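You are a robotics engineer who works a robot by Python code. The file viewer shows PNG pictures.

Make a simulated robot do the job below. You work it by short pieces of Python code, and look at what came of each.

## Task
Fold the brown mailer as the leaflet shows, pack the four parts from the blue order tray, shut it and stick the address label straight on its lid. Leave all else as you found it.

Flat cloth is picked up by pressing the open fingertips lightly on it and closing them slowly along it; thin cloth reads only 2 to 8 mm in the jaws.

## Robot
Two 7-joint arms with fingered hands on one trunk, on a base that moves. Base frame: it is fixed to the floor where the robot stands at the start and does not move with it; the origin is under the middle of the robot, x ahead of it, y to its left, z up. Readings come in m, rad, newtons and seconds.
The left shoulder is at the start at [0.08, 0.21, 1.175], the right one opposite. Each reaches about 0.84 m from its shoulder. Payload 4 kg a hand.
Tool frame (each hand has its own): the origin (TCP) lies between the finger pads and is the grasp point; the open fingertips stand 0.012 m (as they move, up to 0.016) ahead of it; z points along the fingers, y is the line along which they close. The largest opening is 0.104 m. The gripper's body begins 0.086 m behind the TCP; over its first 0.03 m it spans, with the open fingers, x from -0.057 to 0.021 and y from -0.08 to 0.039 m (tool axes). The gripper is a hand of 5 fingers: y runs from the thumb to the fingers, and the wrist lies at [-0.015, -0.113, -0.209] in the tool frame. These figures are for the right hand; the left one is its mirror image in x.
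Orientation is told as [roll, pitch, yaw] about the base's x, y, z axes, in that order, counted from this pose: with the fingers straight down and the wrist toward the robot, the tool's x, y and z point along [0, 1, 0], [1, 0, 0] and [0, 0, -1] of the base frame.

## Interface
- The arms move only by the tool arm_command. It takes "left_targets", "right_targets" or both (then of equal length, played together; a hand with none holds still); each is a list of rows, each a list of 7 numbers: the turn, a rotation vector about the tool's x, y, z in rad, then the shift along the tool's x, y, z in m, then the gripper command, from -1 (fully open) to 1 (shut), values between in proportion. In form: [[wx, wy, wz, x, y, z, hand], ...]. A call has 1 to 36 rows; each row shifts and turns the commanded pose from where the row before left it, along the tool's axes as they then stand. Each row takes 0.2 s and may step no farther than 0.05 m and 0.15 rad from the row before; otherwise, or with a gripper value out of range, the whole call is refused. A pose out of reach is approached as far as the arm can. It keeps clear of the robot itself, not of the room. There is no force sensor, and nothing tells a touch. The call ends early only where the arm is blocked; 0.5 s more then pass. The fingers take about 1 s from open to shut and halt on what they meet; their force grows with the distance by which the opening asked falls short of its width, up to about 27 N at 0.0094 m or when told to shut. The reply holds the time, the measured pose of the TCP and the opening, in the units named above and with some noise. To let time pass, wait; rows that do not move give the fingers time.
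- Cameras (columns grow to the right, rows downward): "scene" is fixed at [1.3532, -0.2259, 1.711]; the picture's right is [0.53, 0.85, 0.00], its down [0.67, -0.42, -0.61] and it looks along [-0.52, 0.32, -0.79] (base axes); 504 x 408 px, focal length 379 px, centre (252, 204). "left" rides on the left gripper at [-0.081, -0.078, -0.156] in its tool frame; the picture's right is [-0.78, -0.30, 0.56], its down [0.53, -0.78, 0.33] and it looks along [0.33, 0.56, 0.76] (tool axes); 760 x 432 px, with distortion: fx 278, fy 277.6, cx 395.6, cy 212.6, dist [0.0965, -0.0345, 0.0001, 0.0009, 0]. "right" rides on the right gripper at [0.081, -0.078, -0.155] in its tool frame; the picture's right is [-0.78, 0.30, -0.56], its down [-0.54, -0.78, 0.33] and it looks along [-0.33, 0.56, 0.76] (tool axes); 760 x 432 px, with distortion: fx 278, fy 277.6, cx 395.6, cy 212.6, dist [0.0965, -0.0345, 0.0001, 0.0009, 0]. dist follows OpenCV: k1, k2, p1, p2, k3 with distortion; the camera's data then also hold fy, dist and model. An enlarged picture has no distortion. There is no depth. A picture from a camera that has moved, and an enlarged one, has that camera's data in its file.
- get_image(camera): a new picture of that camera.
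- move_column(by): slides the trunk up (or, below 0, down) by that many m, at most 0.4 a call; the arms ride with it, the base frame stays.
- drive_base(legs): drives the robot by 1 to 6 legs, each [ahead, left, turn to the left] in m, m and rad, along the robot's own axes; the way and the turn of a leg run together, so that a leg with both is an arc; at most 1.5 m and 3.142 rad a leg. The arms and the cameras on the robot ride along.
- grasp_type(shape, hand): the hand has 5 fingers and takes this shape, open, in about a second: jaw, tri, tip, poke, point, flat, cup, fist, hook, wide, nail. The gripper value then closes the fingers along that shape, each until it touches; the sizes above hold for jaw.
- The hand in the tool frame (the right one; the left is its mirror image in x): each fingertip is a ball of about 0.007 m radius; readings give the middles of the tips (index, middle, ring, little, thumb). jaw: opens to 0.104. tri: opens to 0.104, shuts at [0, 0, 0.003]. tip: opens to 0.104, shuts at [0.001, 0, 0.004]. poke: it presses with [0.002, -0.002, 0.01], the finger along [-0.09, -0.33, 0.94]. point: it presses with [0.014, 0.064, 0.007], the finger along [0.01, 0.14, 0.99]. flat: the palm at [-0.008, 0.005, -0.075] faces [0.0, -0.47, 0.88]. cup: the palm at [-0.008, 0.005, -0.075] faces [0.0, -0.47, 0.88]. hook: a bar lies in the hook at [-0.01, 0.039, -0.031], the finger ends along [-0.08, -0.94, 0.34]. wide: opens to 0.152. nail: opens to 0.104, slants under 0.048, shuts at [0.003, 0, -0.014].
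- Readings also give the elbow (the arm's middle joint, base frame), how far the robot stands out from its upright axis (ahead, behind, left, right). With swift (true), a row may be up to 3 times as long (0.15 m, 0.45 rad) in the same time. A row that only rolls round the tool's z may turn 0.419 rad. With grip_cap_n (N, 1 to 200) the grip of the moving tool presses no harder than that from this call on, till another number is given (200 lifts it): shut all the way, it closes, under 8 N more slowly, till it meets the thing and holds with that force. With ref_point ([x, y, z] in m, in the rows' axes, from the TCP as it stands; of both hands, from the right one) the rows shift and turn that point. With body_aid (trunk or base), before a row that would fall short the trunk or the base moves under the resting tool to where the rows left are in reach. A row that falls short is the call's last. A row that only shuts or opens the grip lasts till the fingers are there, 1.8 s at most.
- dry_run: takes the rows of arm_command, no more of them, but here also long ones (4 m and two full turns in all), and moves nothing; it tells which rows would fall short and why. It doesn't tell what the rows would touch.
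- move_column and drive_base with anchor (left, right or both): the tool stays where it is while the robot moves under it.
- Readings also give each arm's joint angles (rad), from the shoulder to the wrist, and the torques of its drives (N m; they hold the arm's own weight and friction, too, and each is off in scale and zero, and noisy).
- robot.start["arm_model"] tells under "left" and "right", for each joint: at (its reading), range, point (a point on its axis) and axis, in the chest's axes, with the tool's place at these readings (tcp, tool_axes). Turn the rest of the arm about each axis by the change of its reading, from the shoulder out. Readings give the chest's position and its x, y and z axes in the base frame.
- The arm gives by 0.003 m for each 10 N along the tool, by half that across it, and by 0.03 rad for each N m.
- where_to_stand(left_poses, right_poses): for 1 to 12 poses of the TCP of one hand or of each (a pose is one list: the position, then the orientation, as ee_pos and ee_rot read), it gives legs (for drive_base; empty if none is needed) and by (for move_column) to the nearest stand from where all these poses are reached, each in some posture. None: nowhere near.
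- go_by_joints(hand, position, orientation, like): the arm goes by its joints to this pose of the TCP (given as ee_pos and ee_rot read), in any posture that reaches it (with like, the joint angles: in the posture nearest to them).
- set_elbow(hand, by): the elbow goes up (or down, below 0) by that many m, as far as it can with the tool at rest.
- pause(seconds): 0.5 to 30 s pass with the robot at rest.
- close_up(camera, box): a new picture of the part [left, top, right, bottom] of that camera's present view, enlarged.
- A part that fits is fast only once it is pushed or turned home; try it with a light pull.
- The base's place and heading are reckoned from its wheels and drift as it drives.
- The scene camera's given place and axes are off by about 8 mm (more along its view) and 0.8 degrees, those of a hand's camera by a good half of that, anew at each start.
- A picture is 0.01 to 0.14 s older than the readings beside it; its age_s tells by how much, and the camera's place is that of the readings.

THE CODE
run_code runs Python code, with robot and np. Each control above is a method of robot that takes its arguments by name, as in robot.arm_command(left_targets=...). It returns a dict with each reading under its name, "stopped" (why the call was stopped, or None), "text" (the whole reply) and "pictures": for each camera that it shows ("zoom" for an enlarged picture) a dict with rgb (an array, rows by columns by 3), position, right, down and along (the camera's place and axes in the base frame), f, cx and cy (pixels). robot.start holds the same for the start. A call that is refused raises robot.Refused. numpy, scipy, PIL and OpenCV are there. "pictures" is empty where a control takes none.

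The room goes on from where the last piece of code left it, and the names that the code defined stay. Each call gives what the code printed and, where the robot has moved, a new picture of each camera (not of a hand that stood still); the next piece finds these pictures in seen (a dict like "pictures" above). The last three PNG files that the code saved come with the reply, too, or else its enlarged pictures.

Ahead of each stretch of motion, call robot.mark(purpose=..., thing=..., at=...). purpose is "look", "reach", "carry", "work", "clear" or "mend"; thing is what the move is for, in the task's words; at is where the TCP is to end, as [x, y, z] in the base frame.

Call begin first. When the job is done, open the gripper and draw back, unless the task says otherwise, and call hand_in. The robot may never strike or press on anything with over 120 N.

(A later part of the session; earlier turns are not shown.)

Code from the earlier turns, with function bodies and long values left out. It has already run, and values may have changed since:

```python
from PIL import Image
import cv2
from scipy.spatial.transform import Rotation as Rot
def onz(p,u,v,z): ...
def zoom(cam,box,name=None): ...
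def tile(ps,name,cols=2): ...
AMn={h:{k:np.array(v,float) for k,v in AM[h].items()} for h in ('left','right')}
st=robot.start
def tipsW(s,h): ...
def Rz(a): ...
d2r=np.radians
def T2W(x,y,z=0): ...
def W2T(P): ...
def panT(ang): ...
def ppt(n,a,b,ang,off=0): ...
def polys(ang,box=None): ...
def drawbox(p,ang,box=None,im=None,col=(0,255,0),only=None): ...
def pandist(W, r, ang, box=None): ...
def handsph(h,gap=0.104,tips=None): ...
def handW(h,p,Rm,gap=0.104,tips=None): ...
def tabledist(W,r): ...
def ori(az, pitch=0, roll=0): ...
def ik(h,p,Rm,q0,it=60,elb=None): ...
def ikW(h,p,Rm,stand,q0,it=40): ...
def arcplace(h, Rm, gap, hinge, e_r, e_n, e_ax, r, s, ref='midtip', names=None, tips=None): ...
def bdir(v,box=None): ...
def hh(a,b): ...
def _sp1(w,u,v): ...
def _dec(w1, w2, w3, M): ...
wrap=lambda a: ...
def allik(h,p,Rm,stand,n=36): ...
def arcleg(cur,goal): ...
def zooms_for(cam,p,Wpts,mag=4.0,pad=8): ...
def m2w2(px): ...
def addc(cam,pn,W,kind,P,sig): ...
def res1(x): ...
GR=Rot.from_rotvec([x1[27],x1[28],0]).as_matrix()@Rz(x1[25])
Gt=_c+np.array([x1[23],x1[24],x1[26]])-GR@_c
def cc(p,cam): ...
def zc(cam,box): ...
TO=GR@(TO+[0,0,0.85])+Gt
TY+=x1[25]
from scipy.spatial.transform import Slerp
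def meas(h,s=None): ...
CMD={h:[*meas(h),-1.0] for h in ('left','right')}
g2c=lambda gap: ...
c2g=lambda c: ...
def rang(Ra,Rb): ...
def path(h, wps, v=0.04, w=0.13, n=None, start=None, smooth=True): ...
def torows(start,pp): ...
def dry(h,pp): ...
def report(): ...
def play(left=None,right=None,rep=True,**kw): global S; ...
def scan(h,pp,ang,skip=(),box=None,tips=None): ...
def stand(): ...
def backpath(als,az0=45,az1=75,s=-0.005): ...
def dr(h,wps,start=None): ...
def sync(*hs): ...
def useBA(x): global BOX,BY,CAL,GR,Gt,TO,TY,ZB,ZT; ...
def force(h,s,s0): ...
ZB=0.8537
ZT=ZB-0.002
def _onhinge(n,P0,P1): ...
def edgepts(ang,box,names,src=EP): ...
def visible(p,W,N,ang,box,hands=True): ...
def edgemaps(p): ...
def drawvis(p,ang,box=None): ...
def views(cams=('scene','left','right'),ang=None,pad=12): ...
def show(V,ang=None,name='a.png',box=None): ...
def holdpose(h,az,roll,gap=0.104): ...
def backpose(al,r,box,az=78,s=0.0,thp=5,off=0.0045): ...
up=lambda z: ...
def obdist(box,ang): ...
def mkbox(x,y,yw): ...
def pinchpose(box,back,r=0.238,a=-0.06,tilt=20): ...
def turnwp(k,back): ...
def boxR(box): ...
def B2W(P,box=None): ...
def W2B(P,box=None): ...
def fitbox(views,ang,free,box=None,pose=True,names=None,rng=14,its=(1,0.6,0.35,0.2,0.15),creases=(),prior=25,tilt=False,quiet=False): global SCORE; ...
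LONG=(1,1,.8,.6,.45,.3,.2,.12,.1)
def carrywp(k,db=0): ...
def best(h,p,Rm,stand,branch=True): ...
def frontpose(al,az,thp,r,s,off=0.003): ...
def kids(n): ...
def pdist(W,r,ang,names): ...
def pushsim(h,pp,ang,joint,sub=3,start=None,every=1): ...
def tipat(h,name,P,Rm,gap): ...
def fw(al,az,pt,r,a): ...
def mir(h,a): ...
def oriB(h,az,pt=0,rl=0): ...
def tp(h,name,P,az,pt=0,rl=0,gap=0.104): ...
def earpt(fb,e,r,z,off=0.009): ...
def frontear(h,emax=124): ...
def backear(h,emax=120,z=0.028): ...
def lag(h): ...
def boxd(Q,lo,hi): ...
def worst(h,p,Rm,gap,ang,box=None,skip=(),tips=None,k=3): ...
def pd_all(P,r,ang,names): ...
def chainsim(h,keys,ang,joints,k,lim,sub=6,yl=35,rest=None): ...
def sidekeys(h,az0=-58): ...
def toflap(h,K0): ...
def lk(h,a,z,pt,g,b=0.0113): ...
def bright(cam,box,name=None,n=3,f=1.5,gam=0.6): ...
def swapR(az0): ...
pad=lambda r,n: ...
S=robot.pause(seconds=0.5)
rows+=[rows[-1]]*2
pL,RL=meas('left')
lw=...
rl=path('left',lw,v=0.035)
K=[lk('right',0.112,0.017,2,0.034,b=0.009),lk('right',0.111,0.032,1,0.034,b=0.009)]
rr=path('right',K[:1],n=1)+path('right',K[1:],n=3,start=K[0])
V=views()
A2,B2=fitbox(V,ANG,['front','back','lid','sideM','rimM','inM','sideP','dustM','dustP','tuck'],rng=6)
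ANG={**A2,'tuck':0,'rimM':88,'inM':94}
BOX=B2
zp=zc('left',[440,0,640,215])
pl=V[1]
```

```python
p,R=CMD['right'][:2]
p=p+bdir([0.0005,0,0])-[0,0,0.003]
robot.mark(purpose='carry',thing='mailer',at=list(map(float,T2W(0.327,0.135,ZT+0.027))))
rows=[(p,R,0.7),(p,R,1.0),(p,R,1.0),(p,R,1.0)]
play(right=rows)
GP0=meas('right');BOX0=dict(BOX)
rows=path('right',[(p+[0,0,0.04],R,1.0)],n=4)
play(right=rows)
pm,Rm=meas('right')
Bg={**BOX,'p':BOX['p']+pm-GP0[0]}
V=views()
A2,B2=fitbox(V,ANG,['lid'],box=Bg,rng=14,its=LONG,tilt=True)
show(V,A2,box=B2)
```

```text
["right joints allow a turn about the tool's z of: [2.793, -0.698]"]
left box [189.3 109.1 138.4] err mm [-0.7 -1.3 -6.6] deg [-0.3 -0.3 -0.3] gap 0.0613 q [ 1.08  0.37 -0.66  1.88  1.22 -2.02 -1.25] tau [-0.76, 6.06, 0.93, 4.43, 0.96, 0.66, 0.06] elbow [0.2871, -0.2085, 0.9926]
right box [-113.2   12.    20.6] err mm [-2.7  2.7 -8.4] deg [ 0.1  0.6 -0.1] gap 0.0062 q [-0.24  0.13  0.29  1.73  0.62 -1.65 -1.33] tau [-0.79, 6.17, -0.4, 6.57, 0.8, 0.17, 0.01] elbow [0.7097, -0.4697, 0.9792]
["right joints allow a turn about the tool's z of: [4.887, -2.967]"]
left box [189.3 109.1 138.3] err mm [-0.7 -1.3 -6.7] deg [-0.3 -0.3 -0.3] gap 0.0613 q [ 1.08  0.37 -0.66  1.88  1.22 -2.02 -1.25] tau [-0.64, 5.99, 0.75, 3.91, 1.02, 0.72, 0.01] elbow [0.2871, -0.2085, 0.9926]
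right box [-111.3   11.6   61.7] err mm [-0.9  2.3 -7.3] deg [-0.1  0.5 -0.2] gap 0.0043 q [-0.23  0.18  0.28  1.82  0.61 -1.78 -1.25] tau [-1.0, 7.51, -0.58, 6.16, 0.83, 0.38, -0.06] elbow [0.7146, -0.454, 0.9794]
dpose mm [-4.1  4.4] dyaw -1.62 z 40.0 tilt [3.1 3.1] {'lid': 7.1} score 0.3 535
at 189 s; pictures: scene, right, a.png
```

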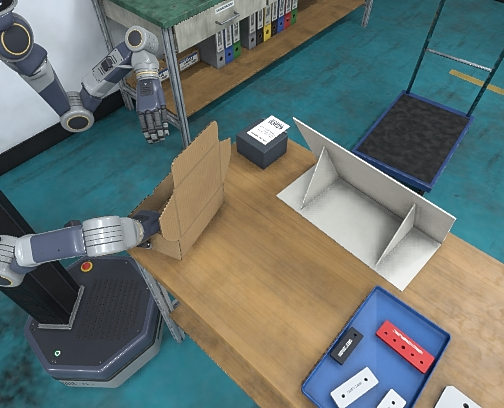

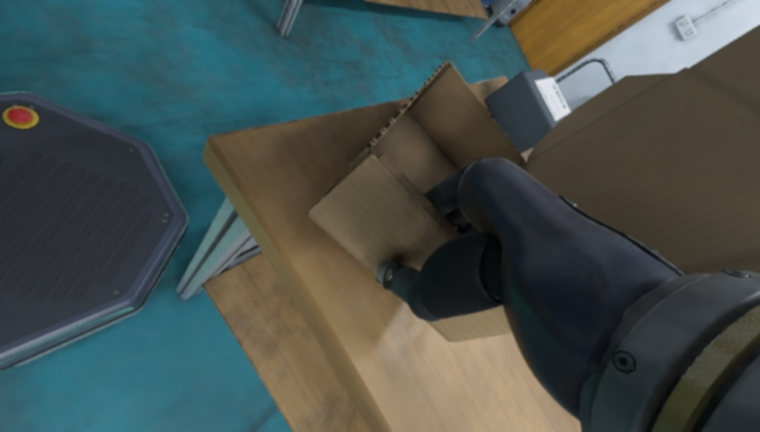

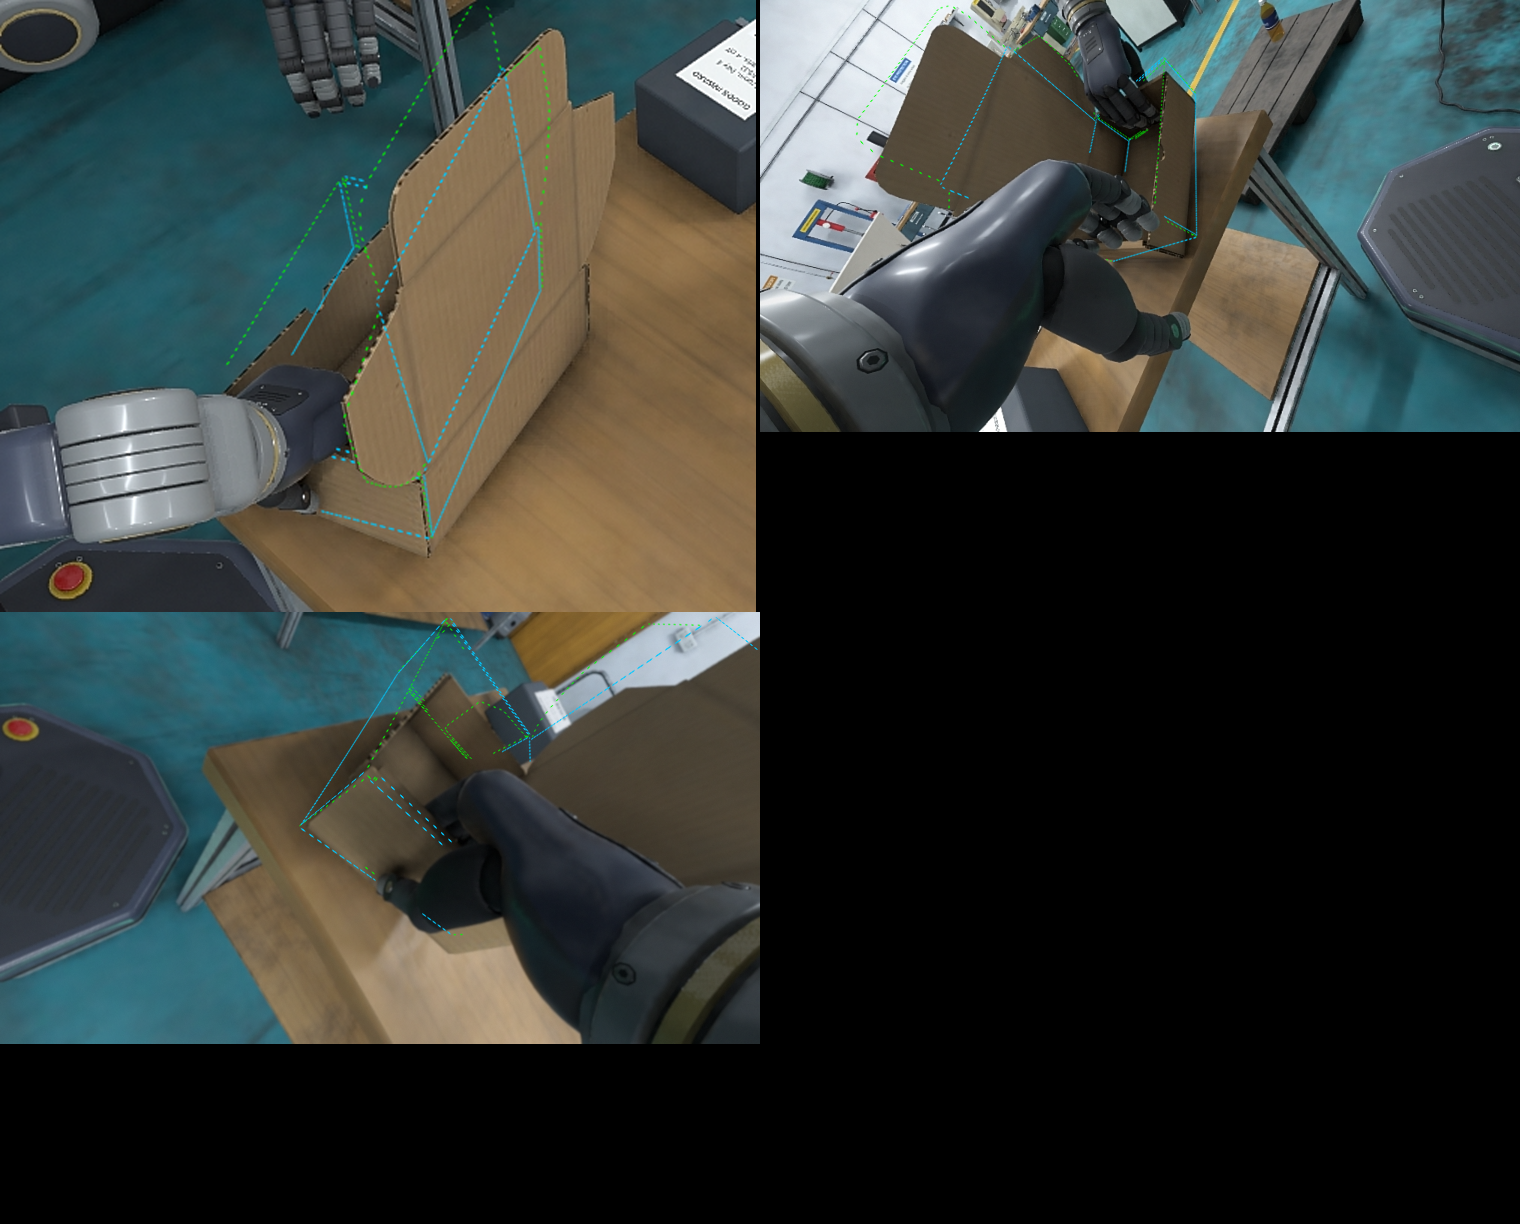

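```python
print(S['right_fingertips'])
def gripbox(dyaw,tx,ty):
    b={'yaw':BOX0['yaw']+d2r(dyaw),'tilt':np.radians([tx,ty]),'p':np.zeros(3)}
    return b
best_=None
for dy in (-6,-12,-17):
  for ty in (9,):
    for tx in (0,5):
        yaw=BOX0['yaw']+d2r(dy)
        b={'yaw':yaw,'tilt':np.radians([tx,ty]),'p':pm+Rz(yaw)@np.array([0.107,-0.012,-0.039])}
        a_,b_=fitbox(V,ANG,[],box=b,rng=16,its=LONG,tilt=True)
        if best_ is None or SCORE>best_[0]: best_=(SCORE,b_)
A2,B2=fitbox(V,ANG,['lid','back','front','sideM','inM'],box=best_[1],rng=6,tilt=True)
print(B2,np.degrees(B2['yaw']-BOX0['yaw']))
show(V,A2,box=B2)
bright('left',[335,70,425,150],'b.png',n=3);
```

```text
[[0.007, 0.0109, 0.0045], [-0.0099, 0.0083, 0.0025], [-0.0272, 0.0073, -0.0014], [-0.0423, 0.0062, -0.0116], [0.0024, -0.0084, 0.0015]]
dpose mm [-0.7 -6.7] dyaw -4.89 z 25.2 tilt [-0.5  9.6] {} score 0.81 483
dpose mm [-0.9 -6.7] dyaw -4.89 z 25.1 tilt [-0.5  9.7] {} score 0.81 481
dpose mm [0.5 4.5] dyaw 1.11 z 25.1 tilt [-0.5  9.7] {} score 0.81 483
dpose mm [0.4 4.5] dyaw 1.1 z 25.1 tilt [-0.5  9.7] {} score 0.81 481
dpose mm [ 0.7 13.9] dyaw 6.11 z 25.1 tilt [-0.5  9.7] {} score 0.81 482
dpose mm [ 0.6 13.9] dyaw 6.1 z 25.0 tilt [-0.5  9.7] {} score 0.81 480
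dpose mm [ 0.9 -0.5] dyaw -0.16 z 25.4 tilt [-0.1  9.6] {'lid': 1.3, 'back': 91.4, 'front': 87.3, 'sideM': 87.1, 'inM': 99.7} score 0.81 521
{'yaw': np.float64(2.22853148889737), 'tilt': array([-0.0025,  0.1683]), 'p': array([ 0.717 , -0.0653,  0.8781])} -11.066240757087396
at 189 s; pictures: a.png, b.png
```

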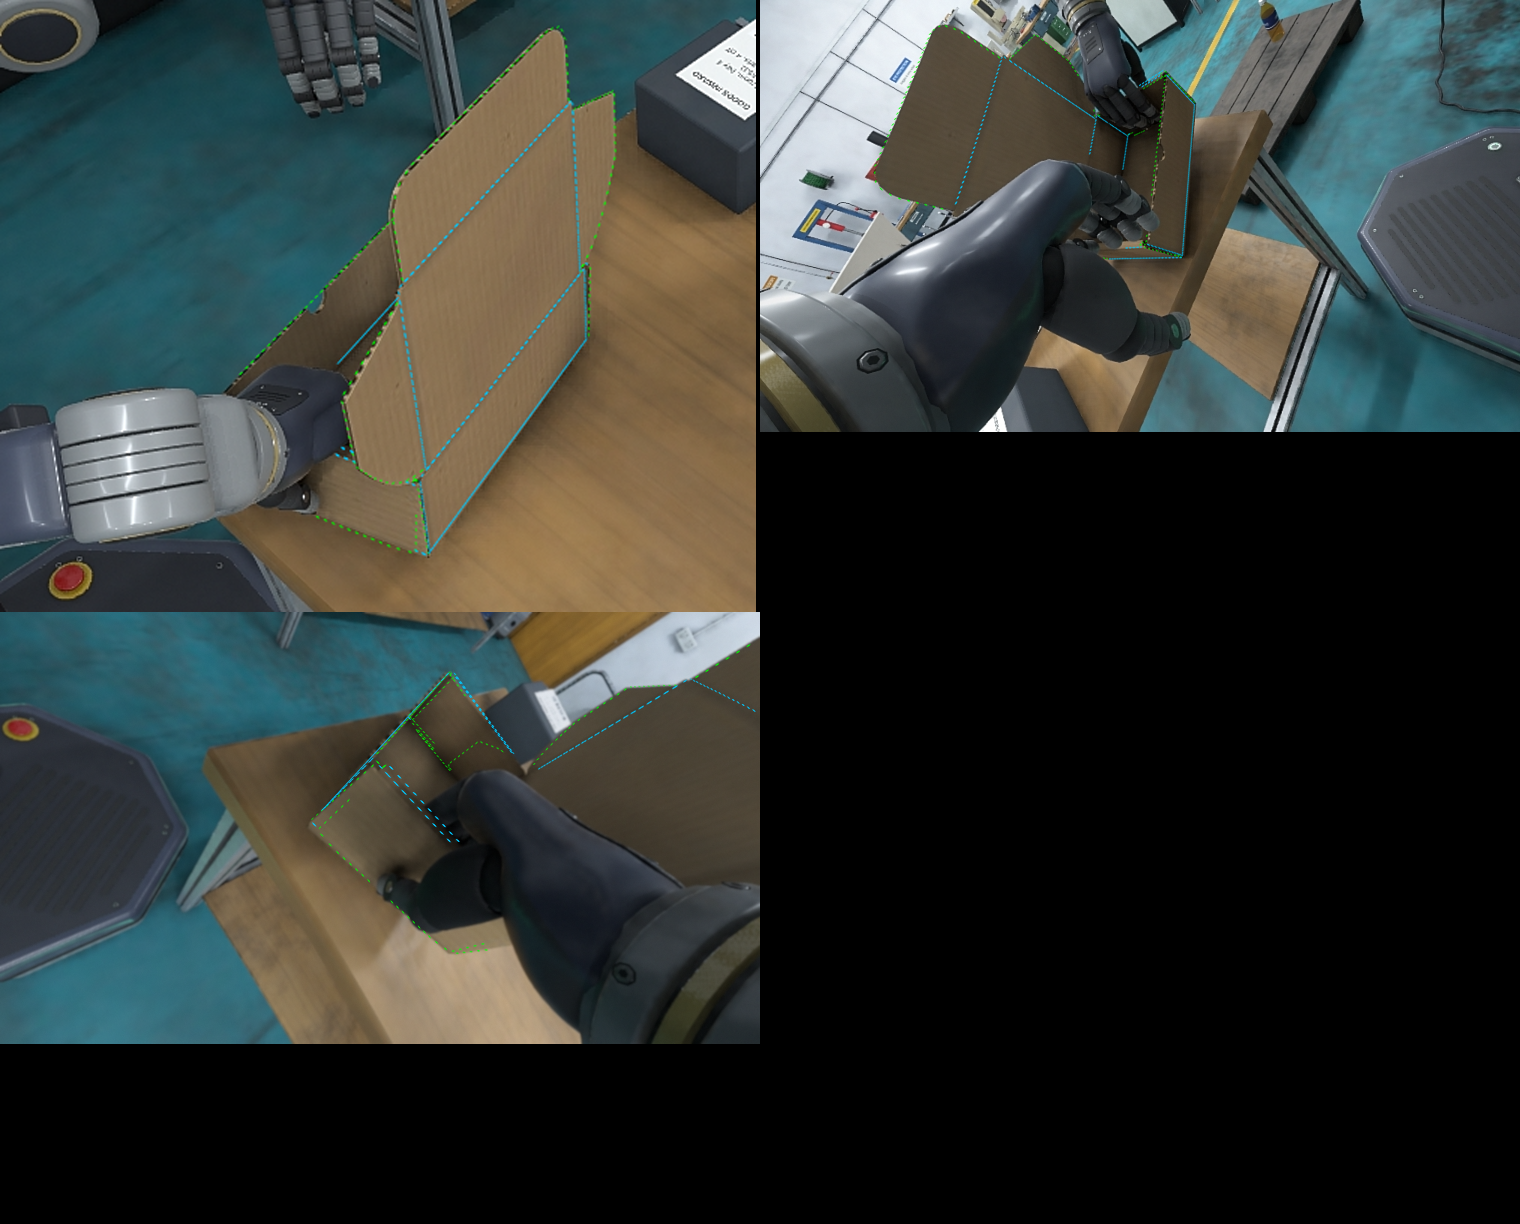

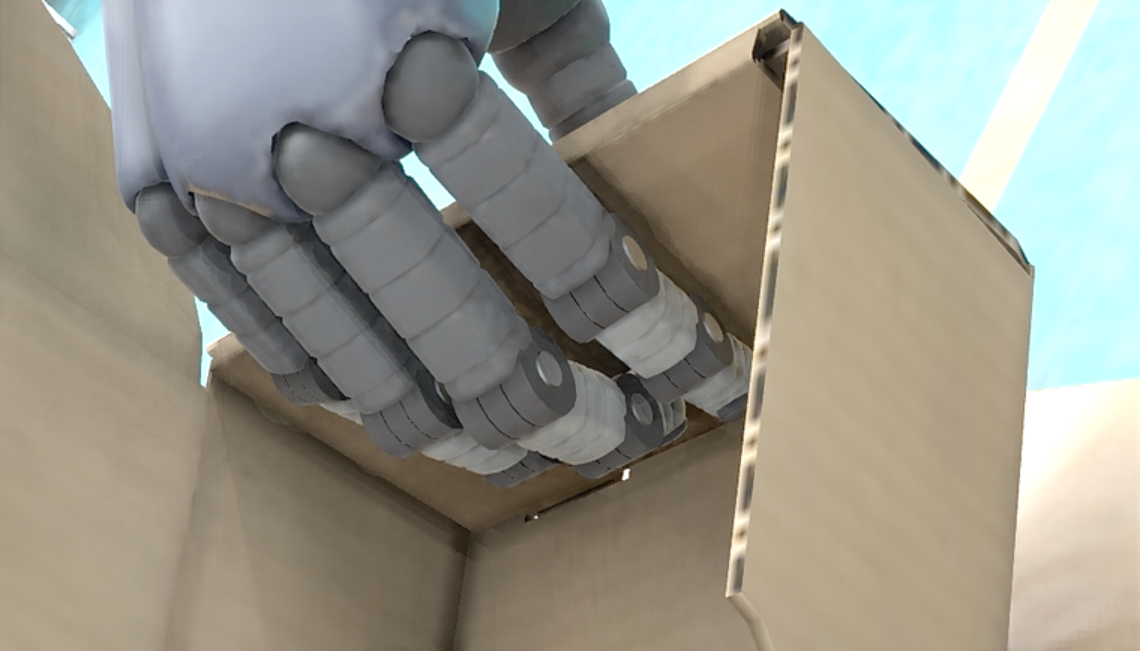

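```python
BOX=B2;ANG={**A2,'inM':94,'sideM':89};BY=np.degrees(BOX['yaw'])
RLg=oriB('left',0,0,-5)
lw=[(B2W([0.135,0.035,0.112]),oriB('left',-5,2,-5),g2c(0.05)),(B2W([0.112,0.008,0.09]),RLg,g2c(0.044)),(B2W([0.1115,0.006,0.036]),RLg,g2c(0.036),0.022)]
rl=path('left',lw,v=0.035)
scan('left',rl,ANG)
print(dr('left',rl))
robot.mark(purpose='reach',thing='left wall of the mailer',at=list(map(float,lw[-1][0])))
play(left=rl)
print((np.array([W2B(np.array(t)) for t in tipsW(S,'left')])*1000).round(1))
```

```text
left 8 [((5.9, 'rimP', 'th'), 7), ((10.6, 'rimP', 'th'), 6), ((15.9, 'rimP', 'thtip'), 5)]
every row is in reach
["left joints allow a turn about the tool's z of: [1.745, -3.316]"]
left box [113.9   2.8  29.4] err mm [ 1.2 -3.2 -6.9] deg [-0.2  0.   0.1] gap 0.035 q [ 0.52  0.81 -1.02  1.13  1.32 -1.56 -1.61] tau [0.01, 10.83, 3.27, 4.89, 0.92, 0.3, 0.05] elbow [0.331, -0.0699, 1.0676]
right box [-113.1    9.4   17.4] err mm [-1.8  1.9 -7.5] deg [-0.2  0.5 -0.2] gap 0.0042 q [-0.23  0.18  0.28  1.82  0.61 -1.77 -1.25] tau [-0.7, 7.36, -0.54, 6.55, 0.89, 0.36, -0.05] elbow [0.7171, -0.4545, 0.9809]
[[ 89.8   8.4  21. ]
 [ 90.3  -8.9  21.8]
 [ 88.2 -24.6  27.3]
 [ 84.6 -38.5  40.1]
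 [137.9   2.6  30.7]]
at 191 s; pictures: scene, left
```

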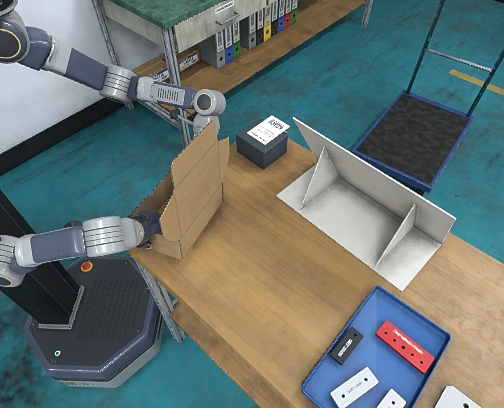

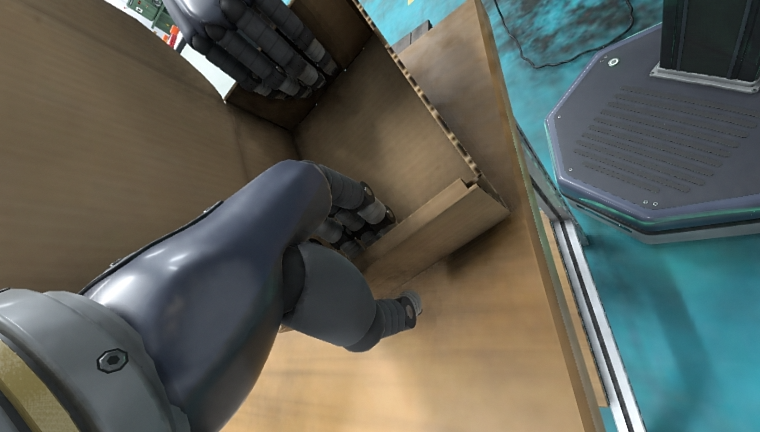

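```python
sync('left','right')
pL,RL=CMD['left'][:2];pL=pL-bdir([0.0015,0,0])
robot.mark(purpose='carry',thing='mailer',at=list(map(float,T2W(0.10,0.14,ZT+0.03))))
play(left=[(pL,RL,0.7),(pL,RL,1.0),(pL,RL,1.0)],rep=False)
qL=W2B(meas('left')[0]);qR=W2B(meas('right')[0]);print(qL,qR,S['left_finger_gap'])
x,y,hd=S['robot x, y, heading']
Bn={'p':np.array([x,y,ZB-0.001+0.042])+Rz(hd)@[0.44,-0.02,0],'yaw':hd+np.pi/2}
def bothrows(B0,B1,n,RL0,RL1,RR0,RR1):
    L=[];Rr=[]
    sl=Slerp([0,1],Rot.from_matrix([RL0,RL1]));sr=Slerp([0,1],Rot.from_matrix([RR0,RR1]))
    for i in range(1,n+1):
        t=i/n;t=t*t*(3-2*t)
        b={'p':B0['p']*(1-t)+B1['p']*t,'yaw':B0['yaw']*(1-t)+B1['yaw']*t,'tilt':np.array(B0.get('tilt',[0,0]))*(1-t)+np.array(B1.get('tilt',[0,0]))*t}
        L.append((B2W(qL,b),sl(t).as_matrix(),1.0));Rr.append((B2W(qR,b),sr(t).as_matrix(),1.0))
    return L,Rr
BY=np.degrees(Bn['yaw'])
rl,rr=bothrows(BOX,Bn,6,CMD['left'][1],oriB('left',0,0,-5),CMD['right'][1],oriB('right',0,0,-4))
print(dr('left',rl),dr('right',rr))
play(left=rl,right=rr)
BOX=Bn
V=views()
A2,B2=fitbox(V,ANG,['lid'],rng=14,its=LONG,tilt=True)
show(V,A2,box=B2)
```

```text
["left joints allow a turn about the tool's z of: [1.745, -3.316]"]
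[0.1123 0.005  0.0282] [-0.1128  0.0092  0.0174] 0.0044
every row is in reach every row is in reach
["left joints allow a turn about the tool's z of: [2.618, -2.443]", "right joints allow a turn about the tool's z of: [5.061, -0.175]"]
left box [67.1 51.5 55.8] err mm [-2.   2.4 -1.1] deg [-0.3  0.  -0.4] gap 0.0035 q [ 0.75  0.56 -1.07  1.65  1.06 -1.54 -1.1 ] tau [0.31, 8.81, 2.99, 4.5, 0.3, 0.45, 0.11] elbow [0.2953, -0.1375, 1.0208]
right box [-136.2  -31.2   11.7] err mm [ 0.6 -0.2  0.4] deg [0.  0.3 0.7] gap 0.0029 q [-0.16  0.36  0.34  1.61  0.58 -1.95 -1.55] tau [1.17, 9.3, 0.24, 6.51, 0.1, 0.12, 0.16] elbow [0.7346, -0.4074, 0.9927]
dpose mm [-2.   5.2] dyaw 4.3 z 37.5 tilt [0.4 1.2] {'lid': -0.5} score 0.75 506
at 195 s; pictures: scene, right, left, a.png
```

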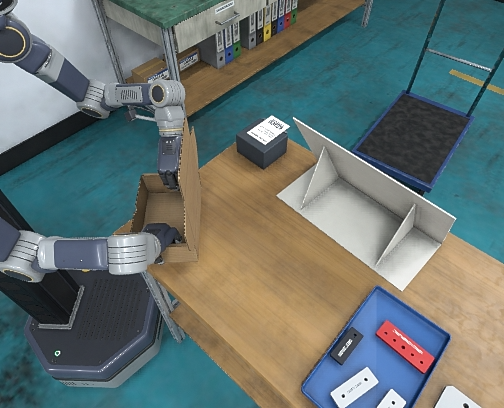

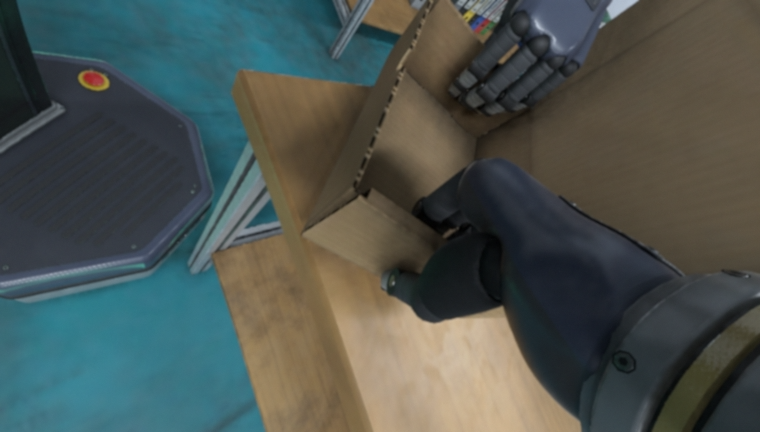

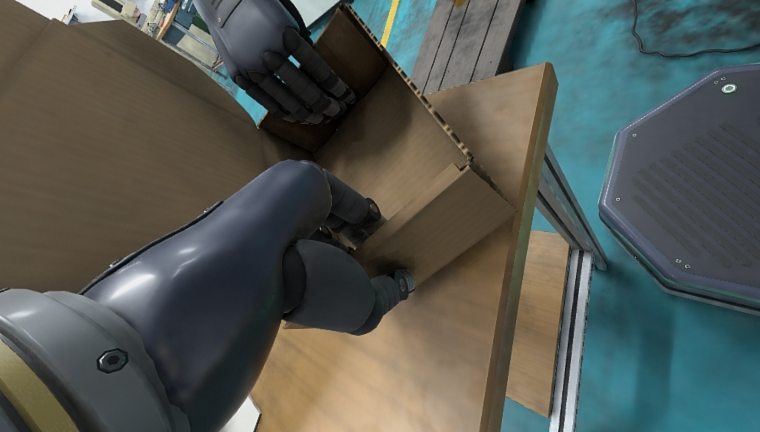

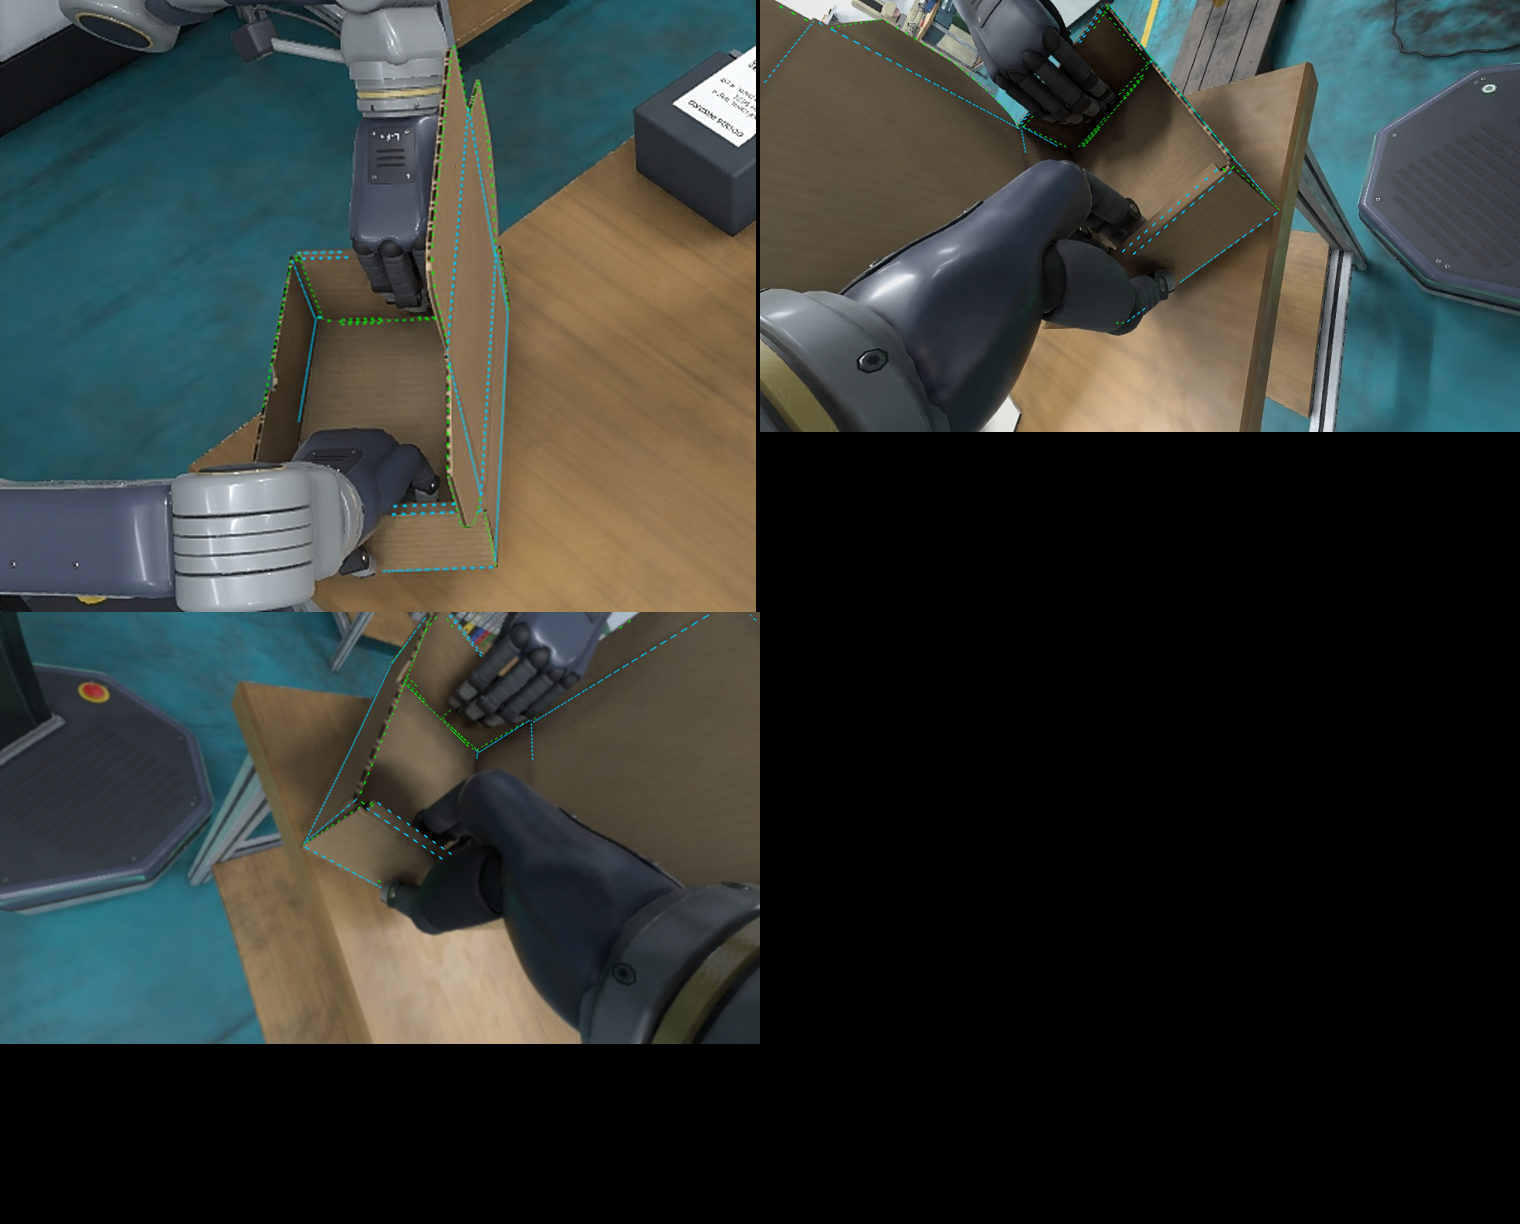

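```python
BOX=B2;ANG=A2
print(TO,TY,GR,Gt)
def Tstand(x,y,h): w=T2W(x,y,0);return (w[0],w[1],TY+d2r(h))
cur=tuple(S['robot x, y, heading'])
g1=Tstand(-0.125,-0.315,60);g2=Tstand(0.185,-0.305,90)
legs=[arcleg(cur,g1),arcleg(g1,g2)];print(legs)
OCT=np.array([(0.27,0.11),(0.11,0.265),(-0.12,0.265),(-0.27,0.11),(-0.27,-0.11),(-0.12,-0.265),(0.11,-0.265),(0.27,-0.11)])
def simdrive(cur,legs):
    out=[];x,y,h=cur
    for l in legs:
        for i in range(50):
            d=Rz(h+l[2]/100)@[l[0]/50,l[1]/50,0];x+=d[0];y+=d[1];h+=l[2]/50;out.append((x,y,h))
    return out
def segd(P,a,b):
    a=np.array(a,float);b=np.array(b,float);t=np.clip(((P-a)@(b-a))/((b-a)@(b-a)),0,1);return np.linalg.norm(P-a-t[:,None]*(b-a),axis=1).min()
def clear(tr):
    res={}
    for x,y,h in tr:
        O=np.concatenate([np.linspace(OCT[i],OCT[(i+1)%8],12) for i in range(8)]);P=W2T(np.c_[O,np.zeros(len(O))]@Rz(h).T+[x,y,0])[:,:2]
        for n,(a,b) in {'side':((0.015,0.02),(1.5,0.02)),'end':((0.015,0.02),(0.015,0.6)),'pallet':((0.516,-0.2),(0.39,-1.15)),'cable':((-0.3,-0.62),(0.0,-0.70))}.items():
            res[n]=min(res.get(n,9),round(segd(P,a,b),3))
    return res
tr=simdrive(cur,legs);print(clear(tr[:1]),clear(tr),clear(tr[-1:]))
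```

```text
[ 0.6547 -0.2363  0.    ] 0.3381093946629343 [[ 0.9988 -0.0486 -0.0013]
 [ 0.0486  0.9988  0.0008]
 [ 0.0012 -0.0008  1.    ]] [-0.0229 -0.0205 -0.0031]
[[-0.058806640901542626, -0.18378161724824074, 0.34430694585953203], [0.09092829638430493, -0.3002670772856331, 0.5235987755982991]]
{'side': np.float64(0.029), 'end': np.float64(0.029), 'pallet': np.float64(0.471), 'cable': np.float64(0.198)} {'side': np.float64(0.029), 'end': np.float64(0.029), 'pallet': np.float64(0.036), 'cable': np.float64(0.05)} {'side': np.float64(0.055), 'end': np.float64(0.081), 'pallet': np.float64(0.036), 'cable': np.float64(0.146)}
at 195 s; pictures: none, as the robot has not moved
```

```python
g2=Tstand(0.168,-0.305,88)
legs=[arcleg(cur,g1),arcleg(g1,g2)]
print(clear(simdrive(cur,legs)))
def drive(legs,**kw):
    global S,BOX
    x0,y0,h0=S['robot x, y, heading']
    S=robot.drive_base(legs=legs,**kw)
    x1,y1,h1=S['robot x, y, heading'];Rd=Rz(h1-h0);t=np.array([x1,y1,0])-Rd@[x0,y0,0]
    for h in CMD: CMD[h][0]=Rd@CMD[h][0]+t;CMD[h][1]=Rd@CMD[h][1]
    print(S['stopped'],[l for l in S['text'].split('\n') if l.split(':')[0] not in st]);return Rd,t,h1-h0
robot.mark(purpose='carry',thing='mailer',at=list(map(float,T2W(0.31,0.13,ZT+0.06))))
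Rd,t,dh=drive(legs)
BOX={**BOX,'p':Rd@BOX['p']+t,'yaw':BOX['yaw']+dh};BY=np.degrees(BOX['yaw'])
report()
print(W2T([*S['robot x, y, heading'][:2],0]),np.degrees(S['robot x, y, heading'][2]-TY))
V=views()
A2,B2=fitbox(V[1:],ANG,['lid'],rng=8,tilt=True)
show(V,A2,box=B2)
```

```text
{'side': np.float64(0.029), 'end': np.float64(0.029), 'pallet': np.float64(0.056), 'cable': np.float64(0.05)}
None []
left box [108.1  -3.4  34.9] err mm [-5.   5.2 -0.1] deg [-0.2 -0.4 -0.5] gap 0.0034 q [ 0.75  0.56 -1.07  1.65  1.06 -1.54 -1.1 ] tau [0.4, 8.9, 3.06, 4.43, 0.2, 0.48, 0.07] elbow [0.5417, -0.4052, 1.0194]
right box [-114.    14.4   20.8] err mm [-3.3  2.   1.4] deg [ 0.4 -0.   0.9] gap 0.0028 q [-0.16  0.36  0.34  1.62  0.58 -1.95 -1.55] tau [1.86, 9.43, 0.81, 6.06, -0.18, 0.45, 0.19] elbow [1.0323, -0.2489, 0.9917]
[ 0.1573 -0.2985  0.    ] 89.71892286499951
dpose mm [-2.1  2.7] dyaw -0.46 z 38.7 tilt [1.3 1.3] {'lid': 1.9} score 0.74 309
at 198 s; pictures: scene, right, left, a.png
```

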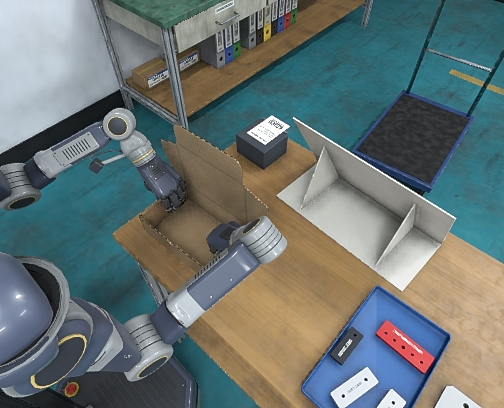

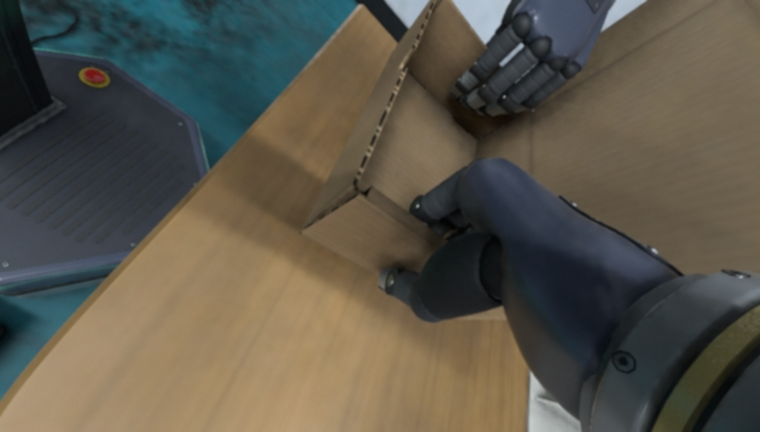

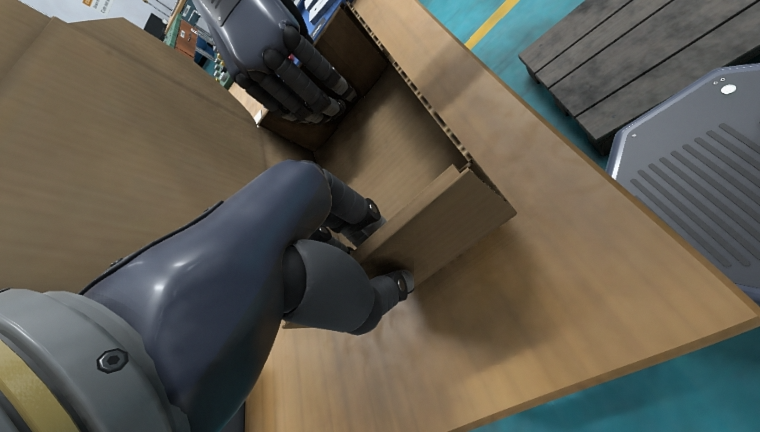

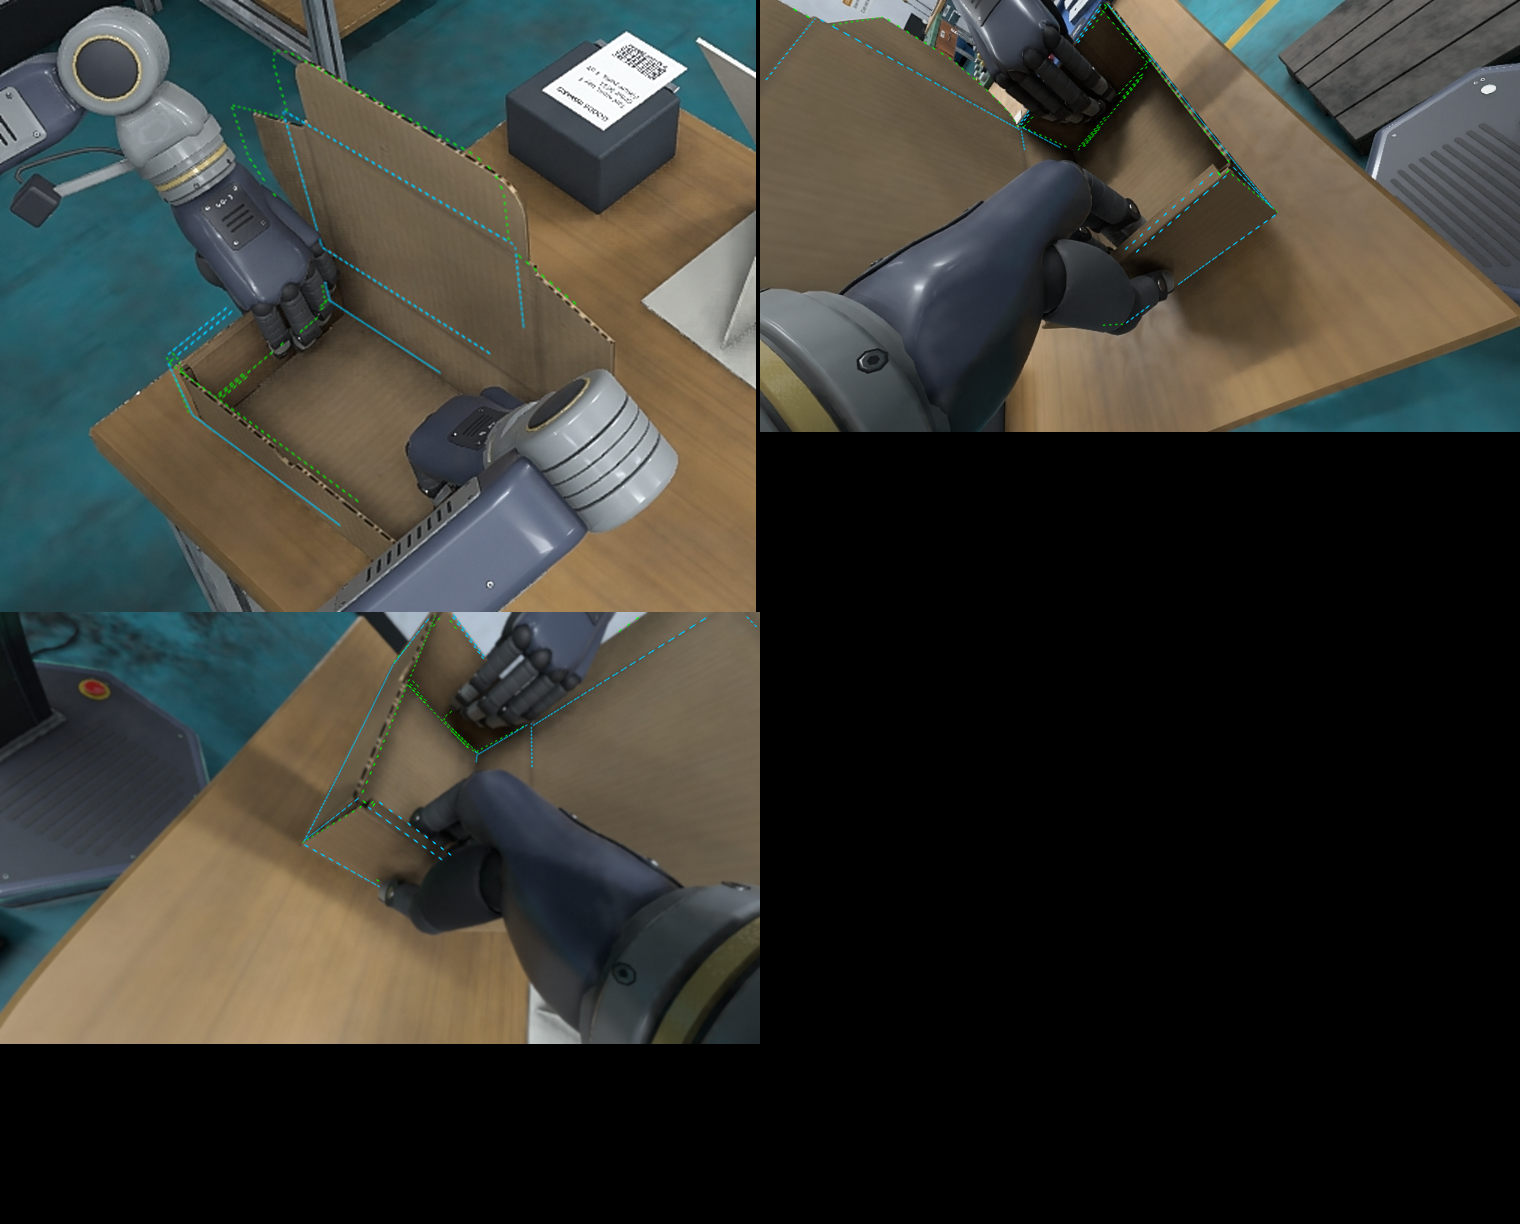

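```python
Ah,Bh=A2,B2
As,Bs=fitbox(V[:1],Ah,[],box=Bh,rng=20,its=LONG)
As,Bs=fitbox(V[:1],Ah,[],box=Bs,rng=6)
def rereg(dy,t):
    global GR,Gt,TO,TY
    Rd=Rz(dy);GR=Rd@GR;Gt=Rd@Gt+t;TO=Rd@TO+t;TO[2]=0;TY=TY+dy
dy=Bh['yaw']-Bs['yaw'];t=Bh['p']-Rz(dy)@Bs['p'];t[2]=0
print(np.degrees(dy),Bh['p']-Bs['p'])
rereg(dy,t)
# check against table edges in hand cameras
for v,uvs in ((V[1],[(758,316),(600,168),(470,50),(422,3),(600,378),(460,427)]),(V[2],[(362,5),(290,85),(210,172),(100,287),(10,398)])):
    print([W2T(onz(v,*uv,ZT))[:2].round(4).tolist() for uv in uvs])
print('robot',W2T([*S['robot x, y, heading'][:2],0]),np.degrees(S['robot x, y, heading'][2]-TY))
print('box',W2T(Bh['p']),np.degrees(Bh['yaw']-TY))
print('pallet',[W2T(onz(V[1],*uv,0.14)).round(3) for uv in [(518,57),(597,143),(625,122)]])
zt=zc('scene',[295,275,465,408]);Image.fromarray(cv2.resize(zt['rgb'],None,fx=2.2,fy=2.2,interpolation=cv2.INTER_CUBIC)).save('b.png')
```

```text
dpose mm [-17.2   2.1] dyaw -1.48  {} score 0.83 196
dpose mm [ 0.  -0.1] dyaw 0.02  {} score 0.83 196
1.452976062711987 [-0.0166 -0.0049  0.    ]
[[-0.0009, 0.0004], [0.101, -0.002], [0.2897, -0.002], [0.4307, -0.0025], [-0.0025, 0.0754], [-0.0016, 0.1725]]
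[[0.0015, -0.0], [0.1854, -0.0016], [0.2966, -0.0013], [0.38, -0.0012], [0.4304, 0.0006]]
robot [ 0.1637 -0.2986  0.    ] 88.26594680228753
box [0.2011 0.1327 0.8914] 182.1106178264624
pallet [array([ 0.963, -0.234,  0.14 ]), array([ 0.471, -0.186,  0.14 ]), array([ 0.477, -0.266,  0.14 ])]
at 198 s; pictures: b.png
```

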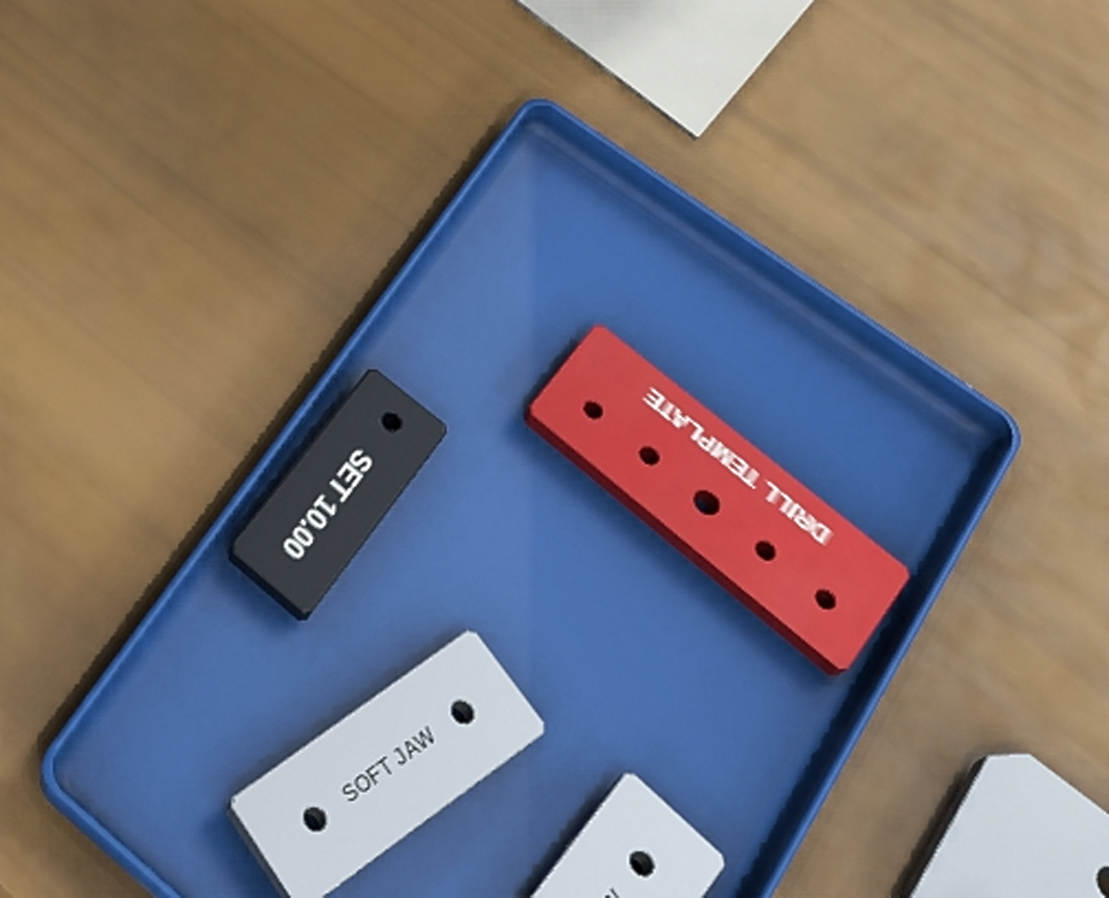

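```python
f=2.2
def Tz(u,v,h): return W2T(onz(zt,u/f,v/f,ZT+h))[:2]
for n,h,pts in [('red',0.02,[(597,321),(914,572),(838,676),(522,410)]),('black',0.016,[(370,366),(450,428),(305,614),(226,548)]),('w1',0.02,[(470,627),(549,722),(228,800)]),('w2',0.02,[(628,770),(727,860),(530,897)]),('tray',0.028,[(535,95),(1025,430),(35,780),(770,897)])]:
    P=np.array([Tz(*p,h) for p in pts]);print(n,P.round(4).tolist(),np.linalg.norm(P-np.roll(P,-1,0),axis=1).round(4))
print('cam',W2T(zt['position']))
ims=[cv2.resize(zoom('scene',b)['rgb'],None,fx=1.4,fy=1.4,interpolation=cv2.INTER_CUBIC) for b in ([322,320,372,370],[370,314,442,380],[325,360,410,408],[440,370,504,408])]
tile(ims,'a.png',2)
print(W2T(S['chest position']), AMn['right']['point'][1])
```

```text
red [[0.6701, 0.2708], [0.7891, 0.2651], [0.7854, 0.2191], [0.6668, 0.2264]] [0.1192 0.0462 0.1188 0.0445]
black [[0.62, 0.2067], [0.6519, 0.2067], [0.6489, 0.1234], [0.618, 0.1235]] [0.0318 0.0833 0.0309 0.0833]
w1 [[0.6906, 0.154], [0.7241, 0.1459], [0.6618, 0.0601]] [0.0344 0.106  0.0982]
w2 [[0.7495, 0.1501], [0.7845, 0.1476], [0.7451, 0.0988]] [0.0351 0.0628 0.0515]
tray [[0.6106, 0.3265], [0.7951, 0.3286], [0.6145, 0.023], [0.7976, 0.1441]] [0.1844 0.355  0.2196 0.2612]
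cam [ 0.6588 -0.1691  1.7074]
[ 0.1652 -0.2969  1.2797] [ 0.0768 -0.2115  0.    ]
at 198 s; pictures: a.png
```

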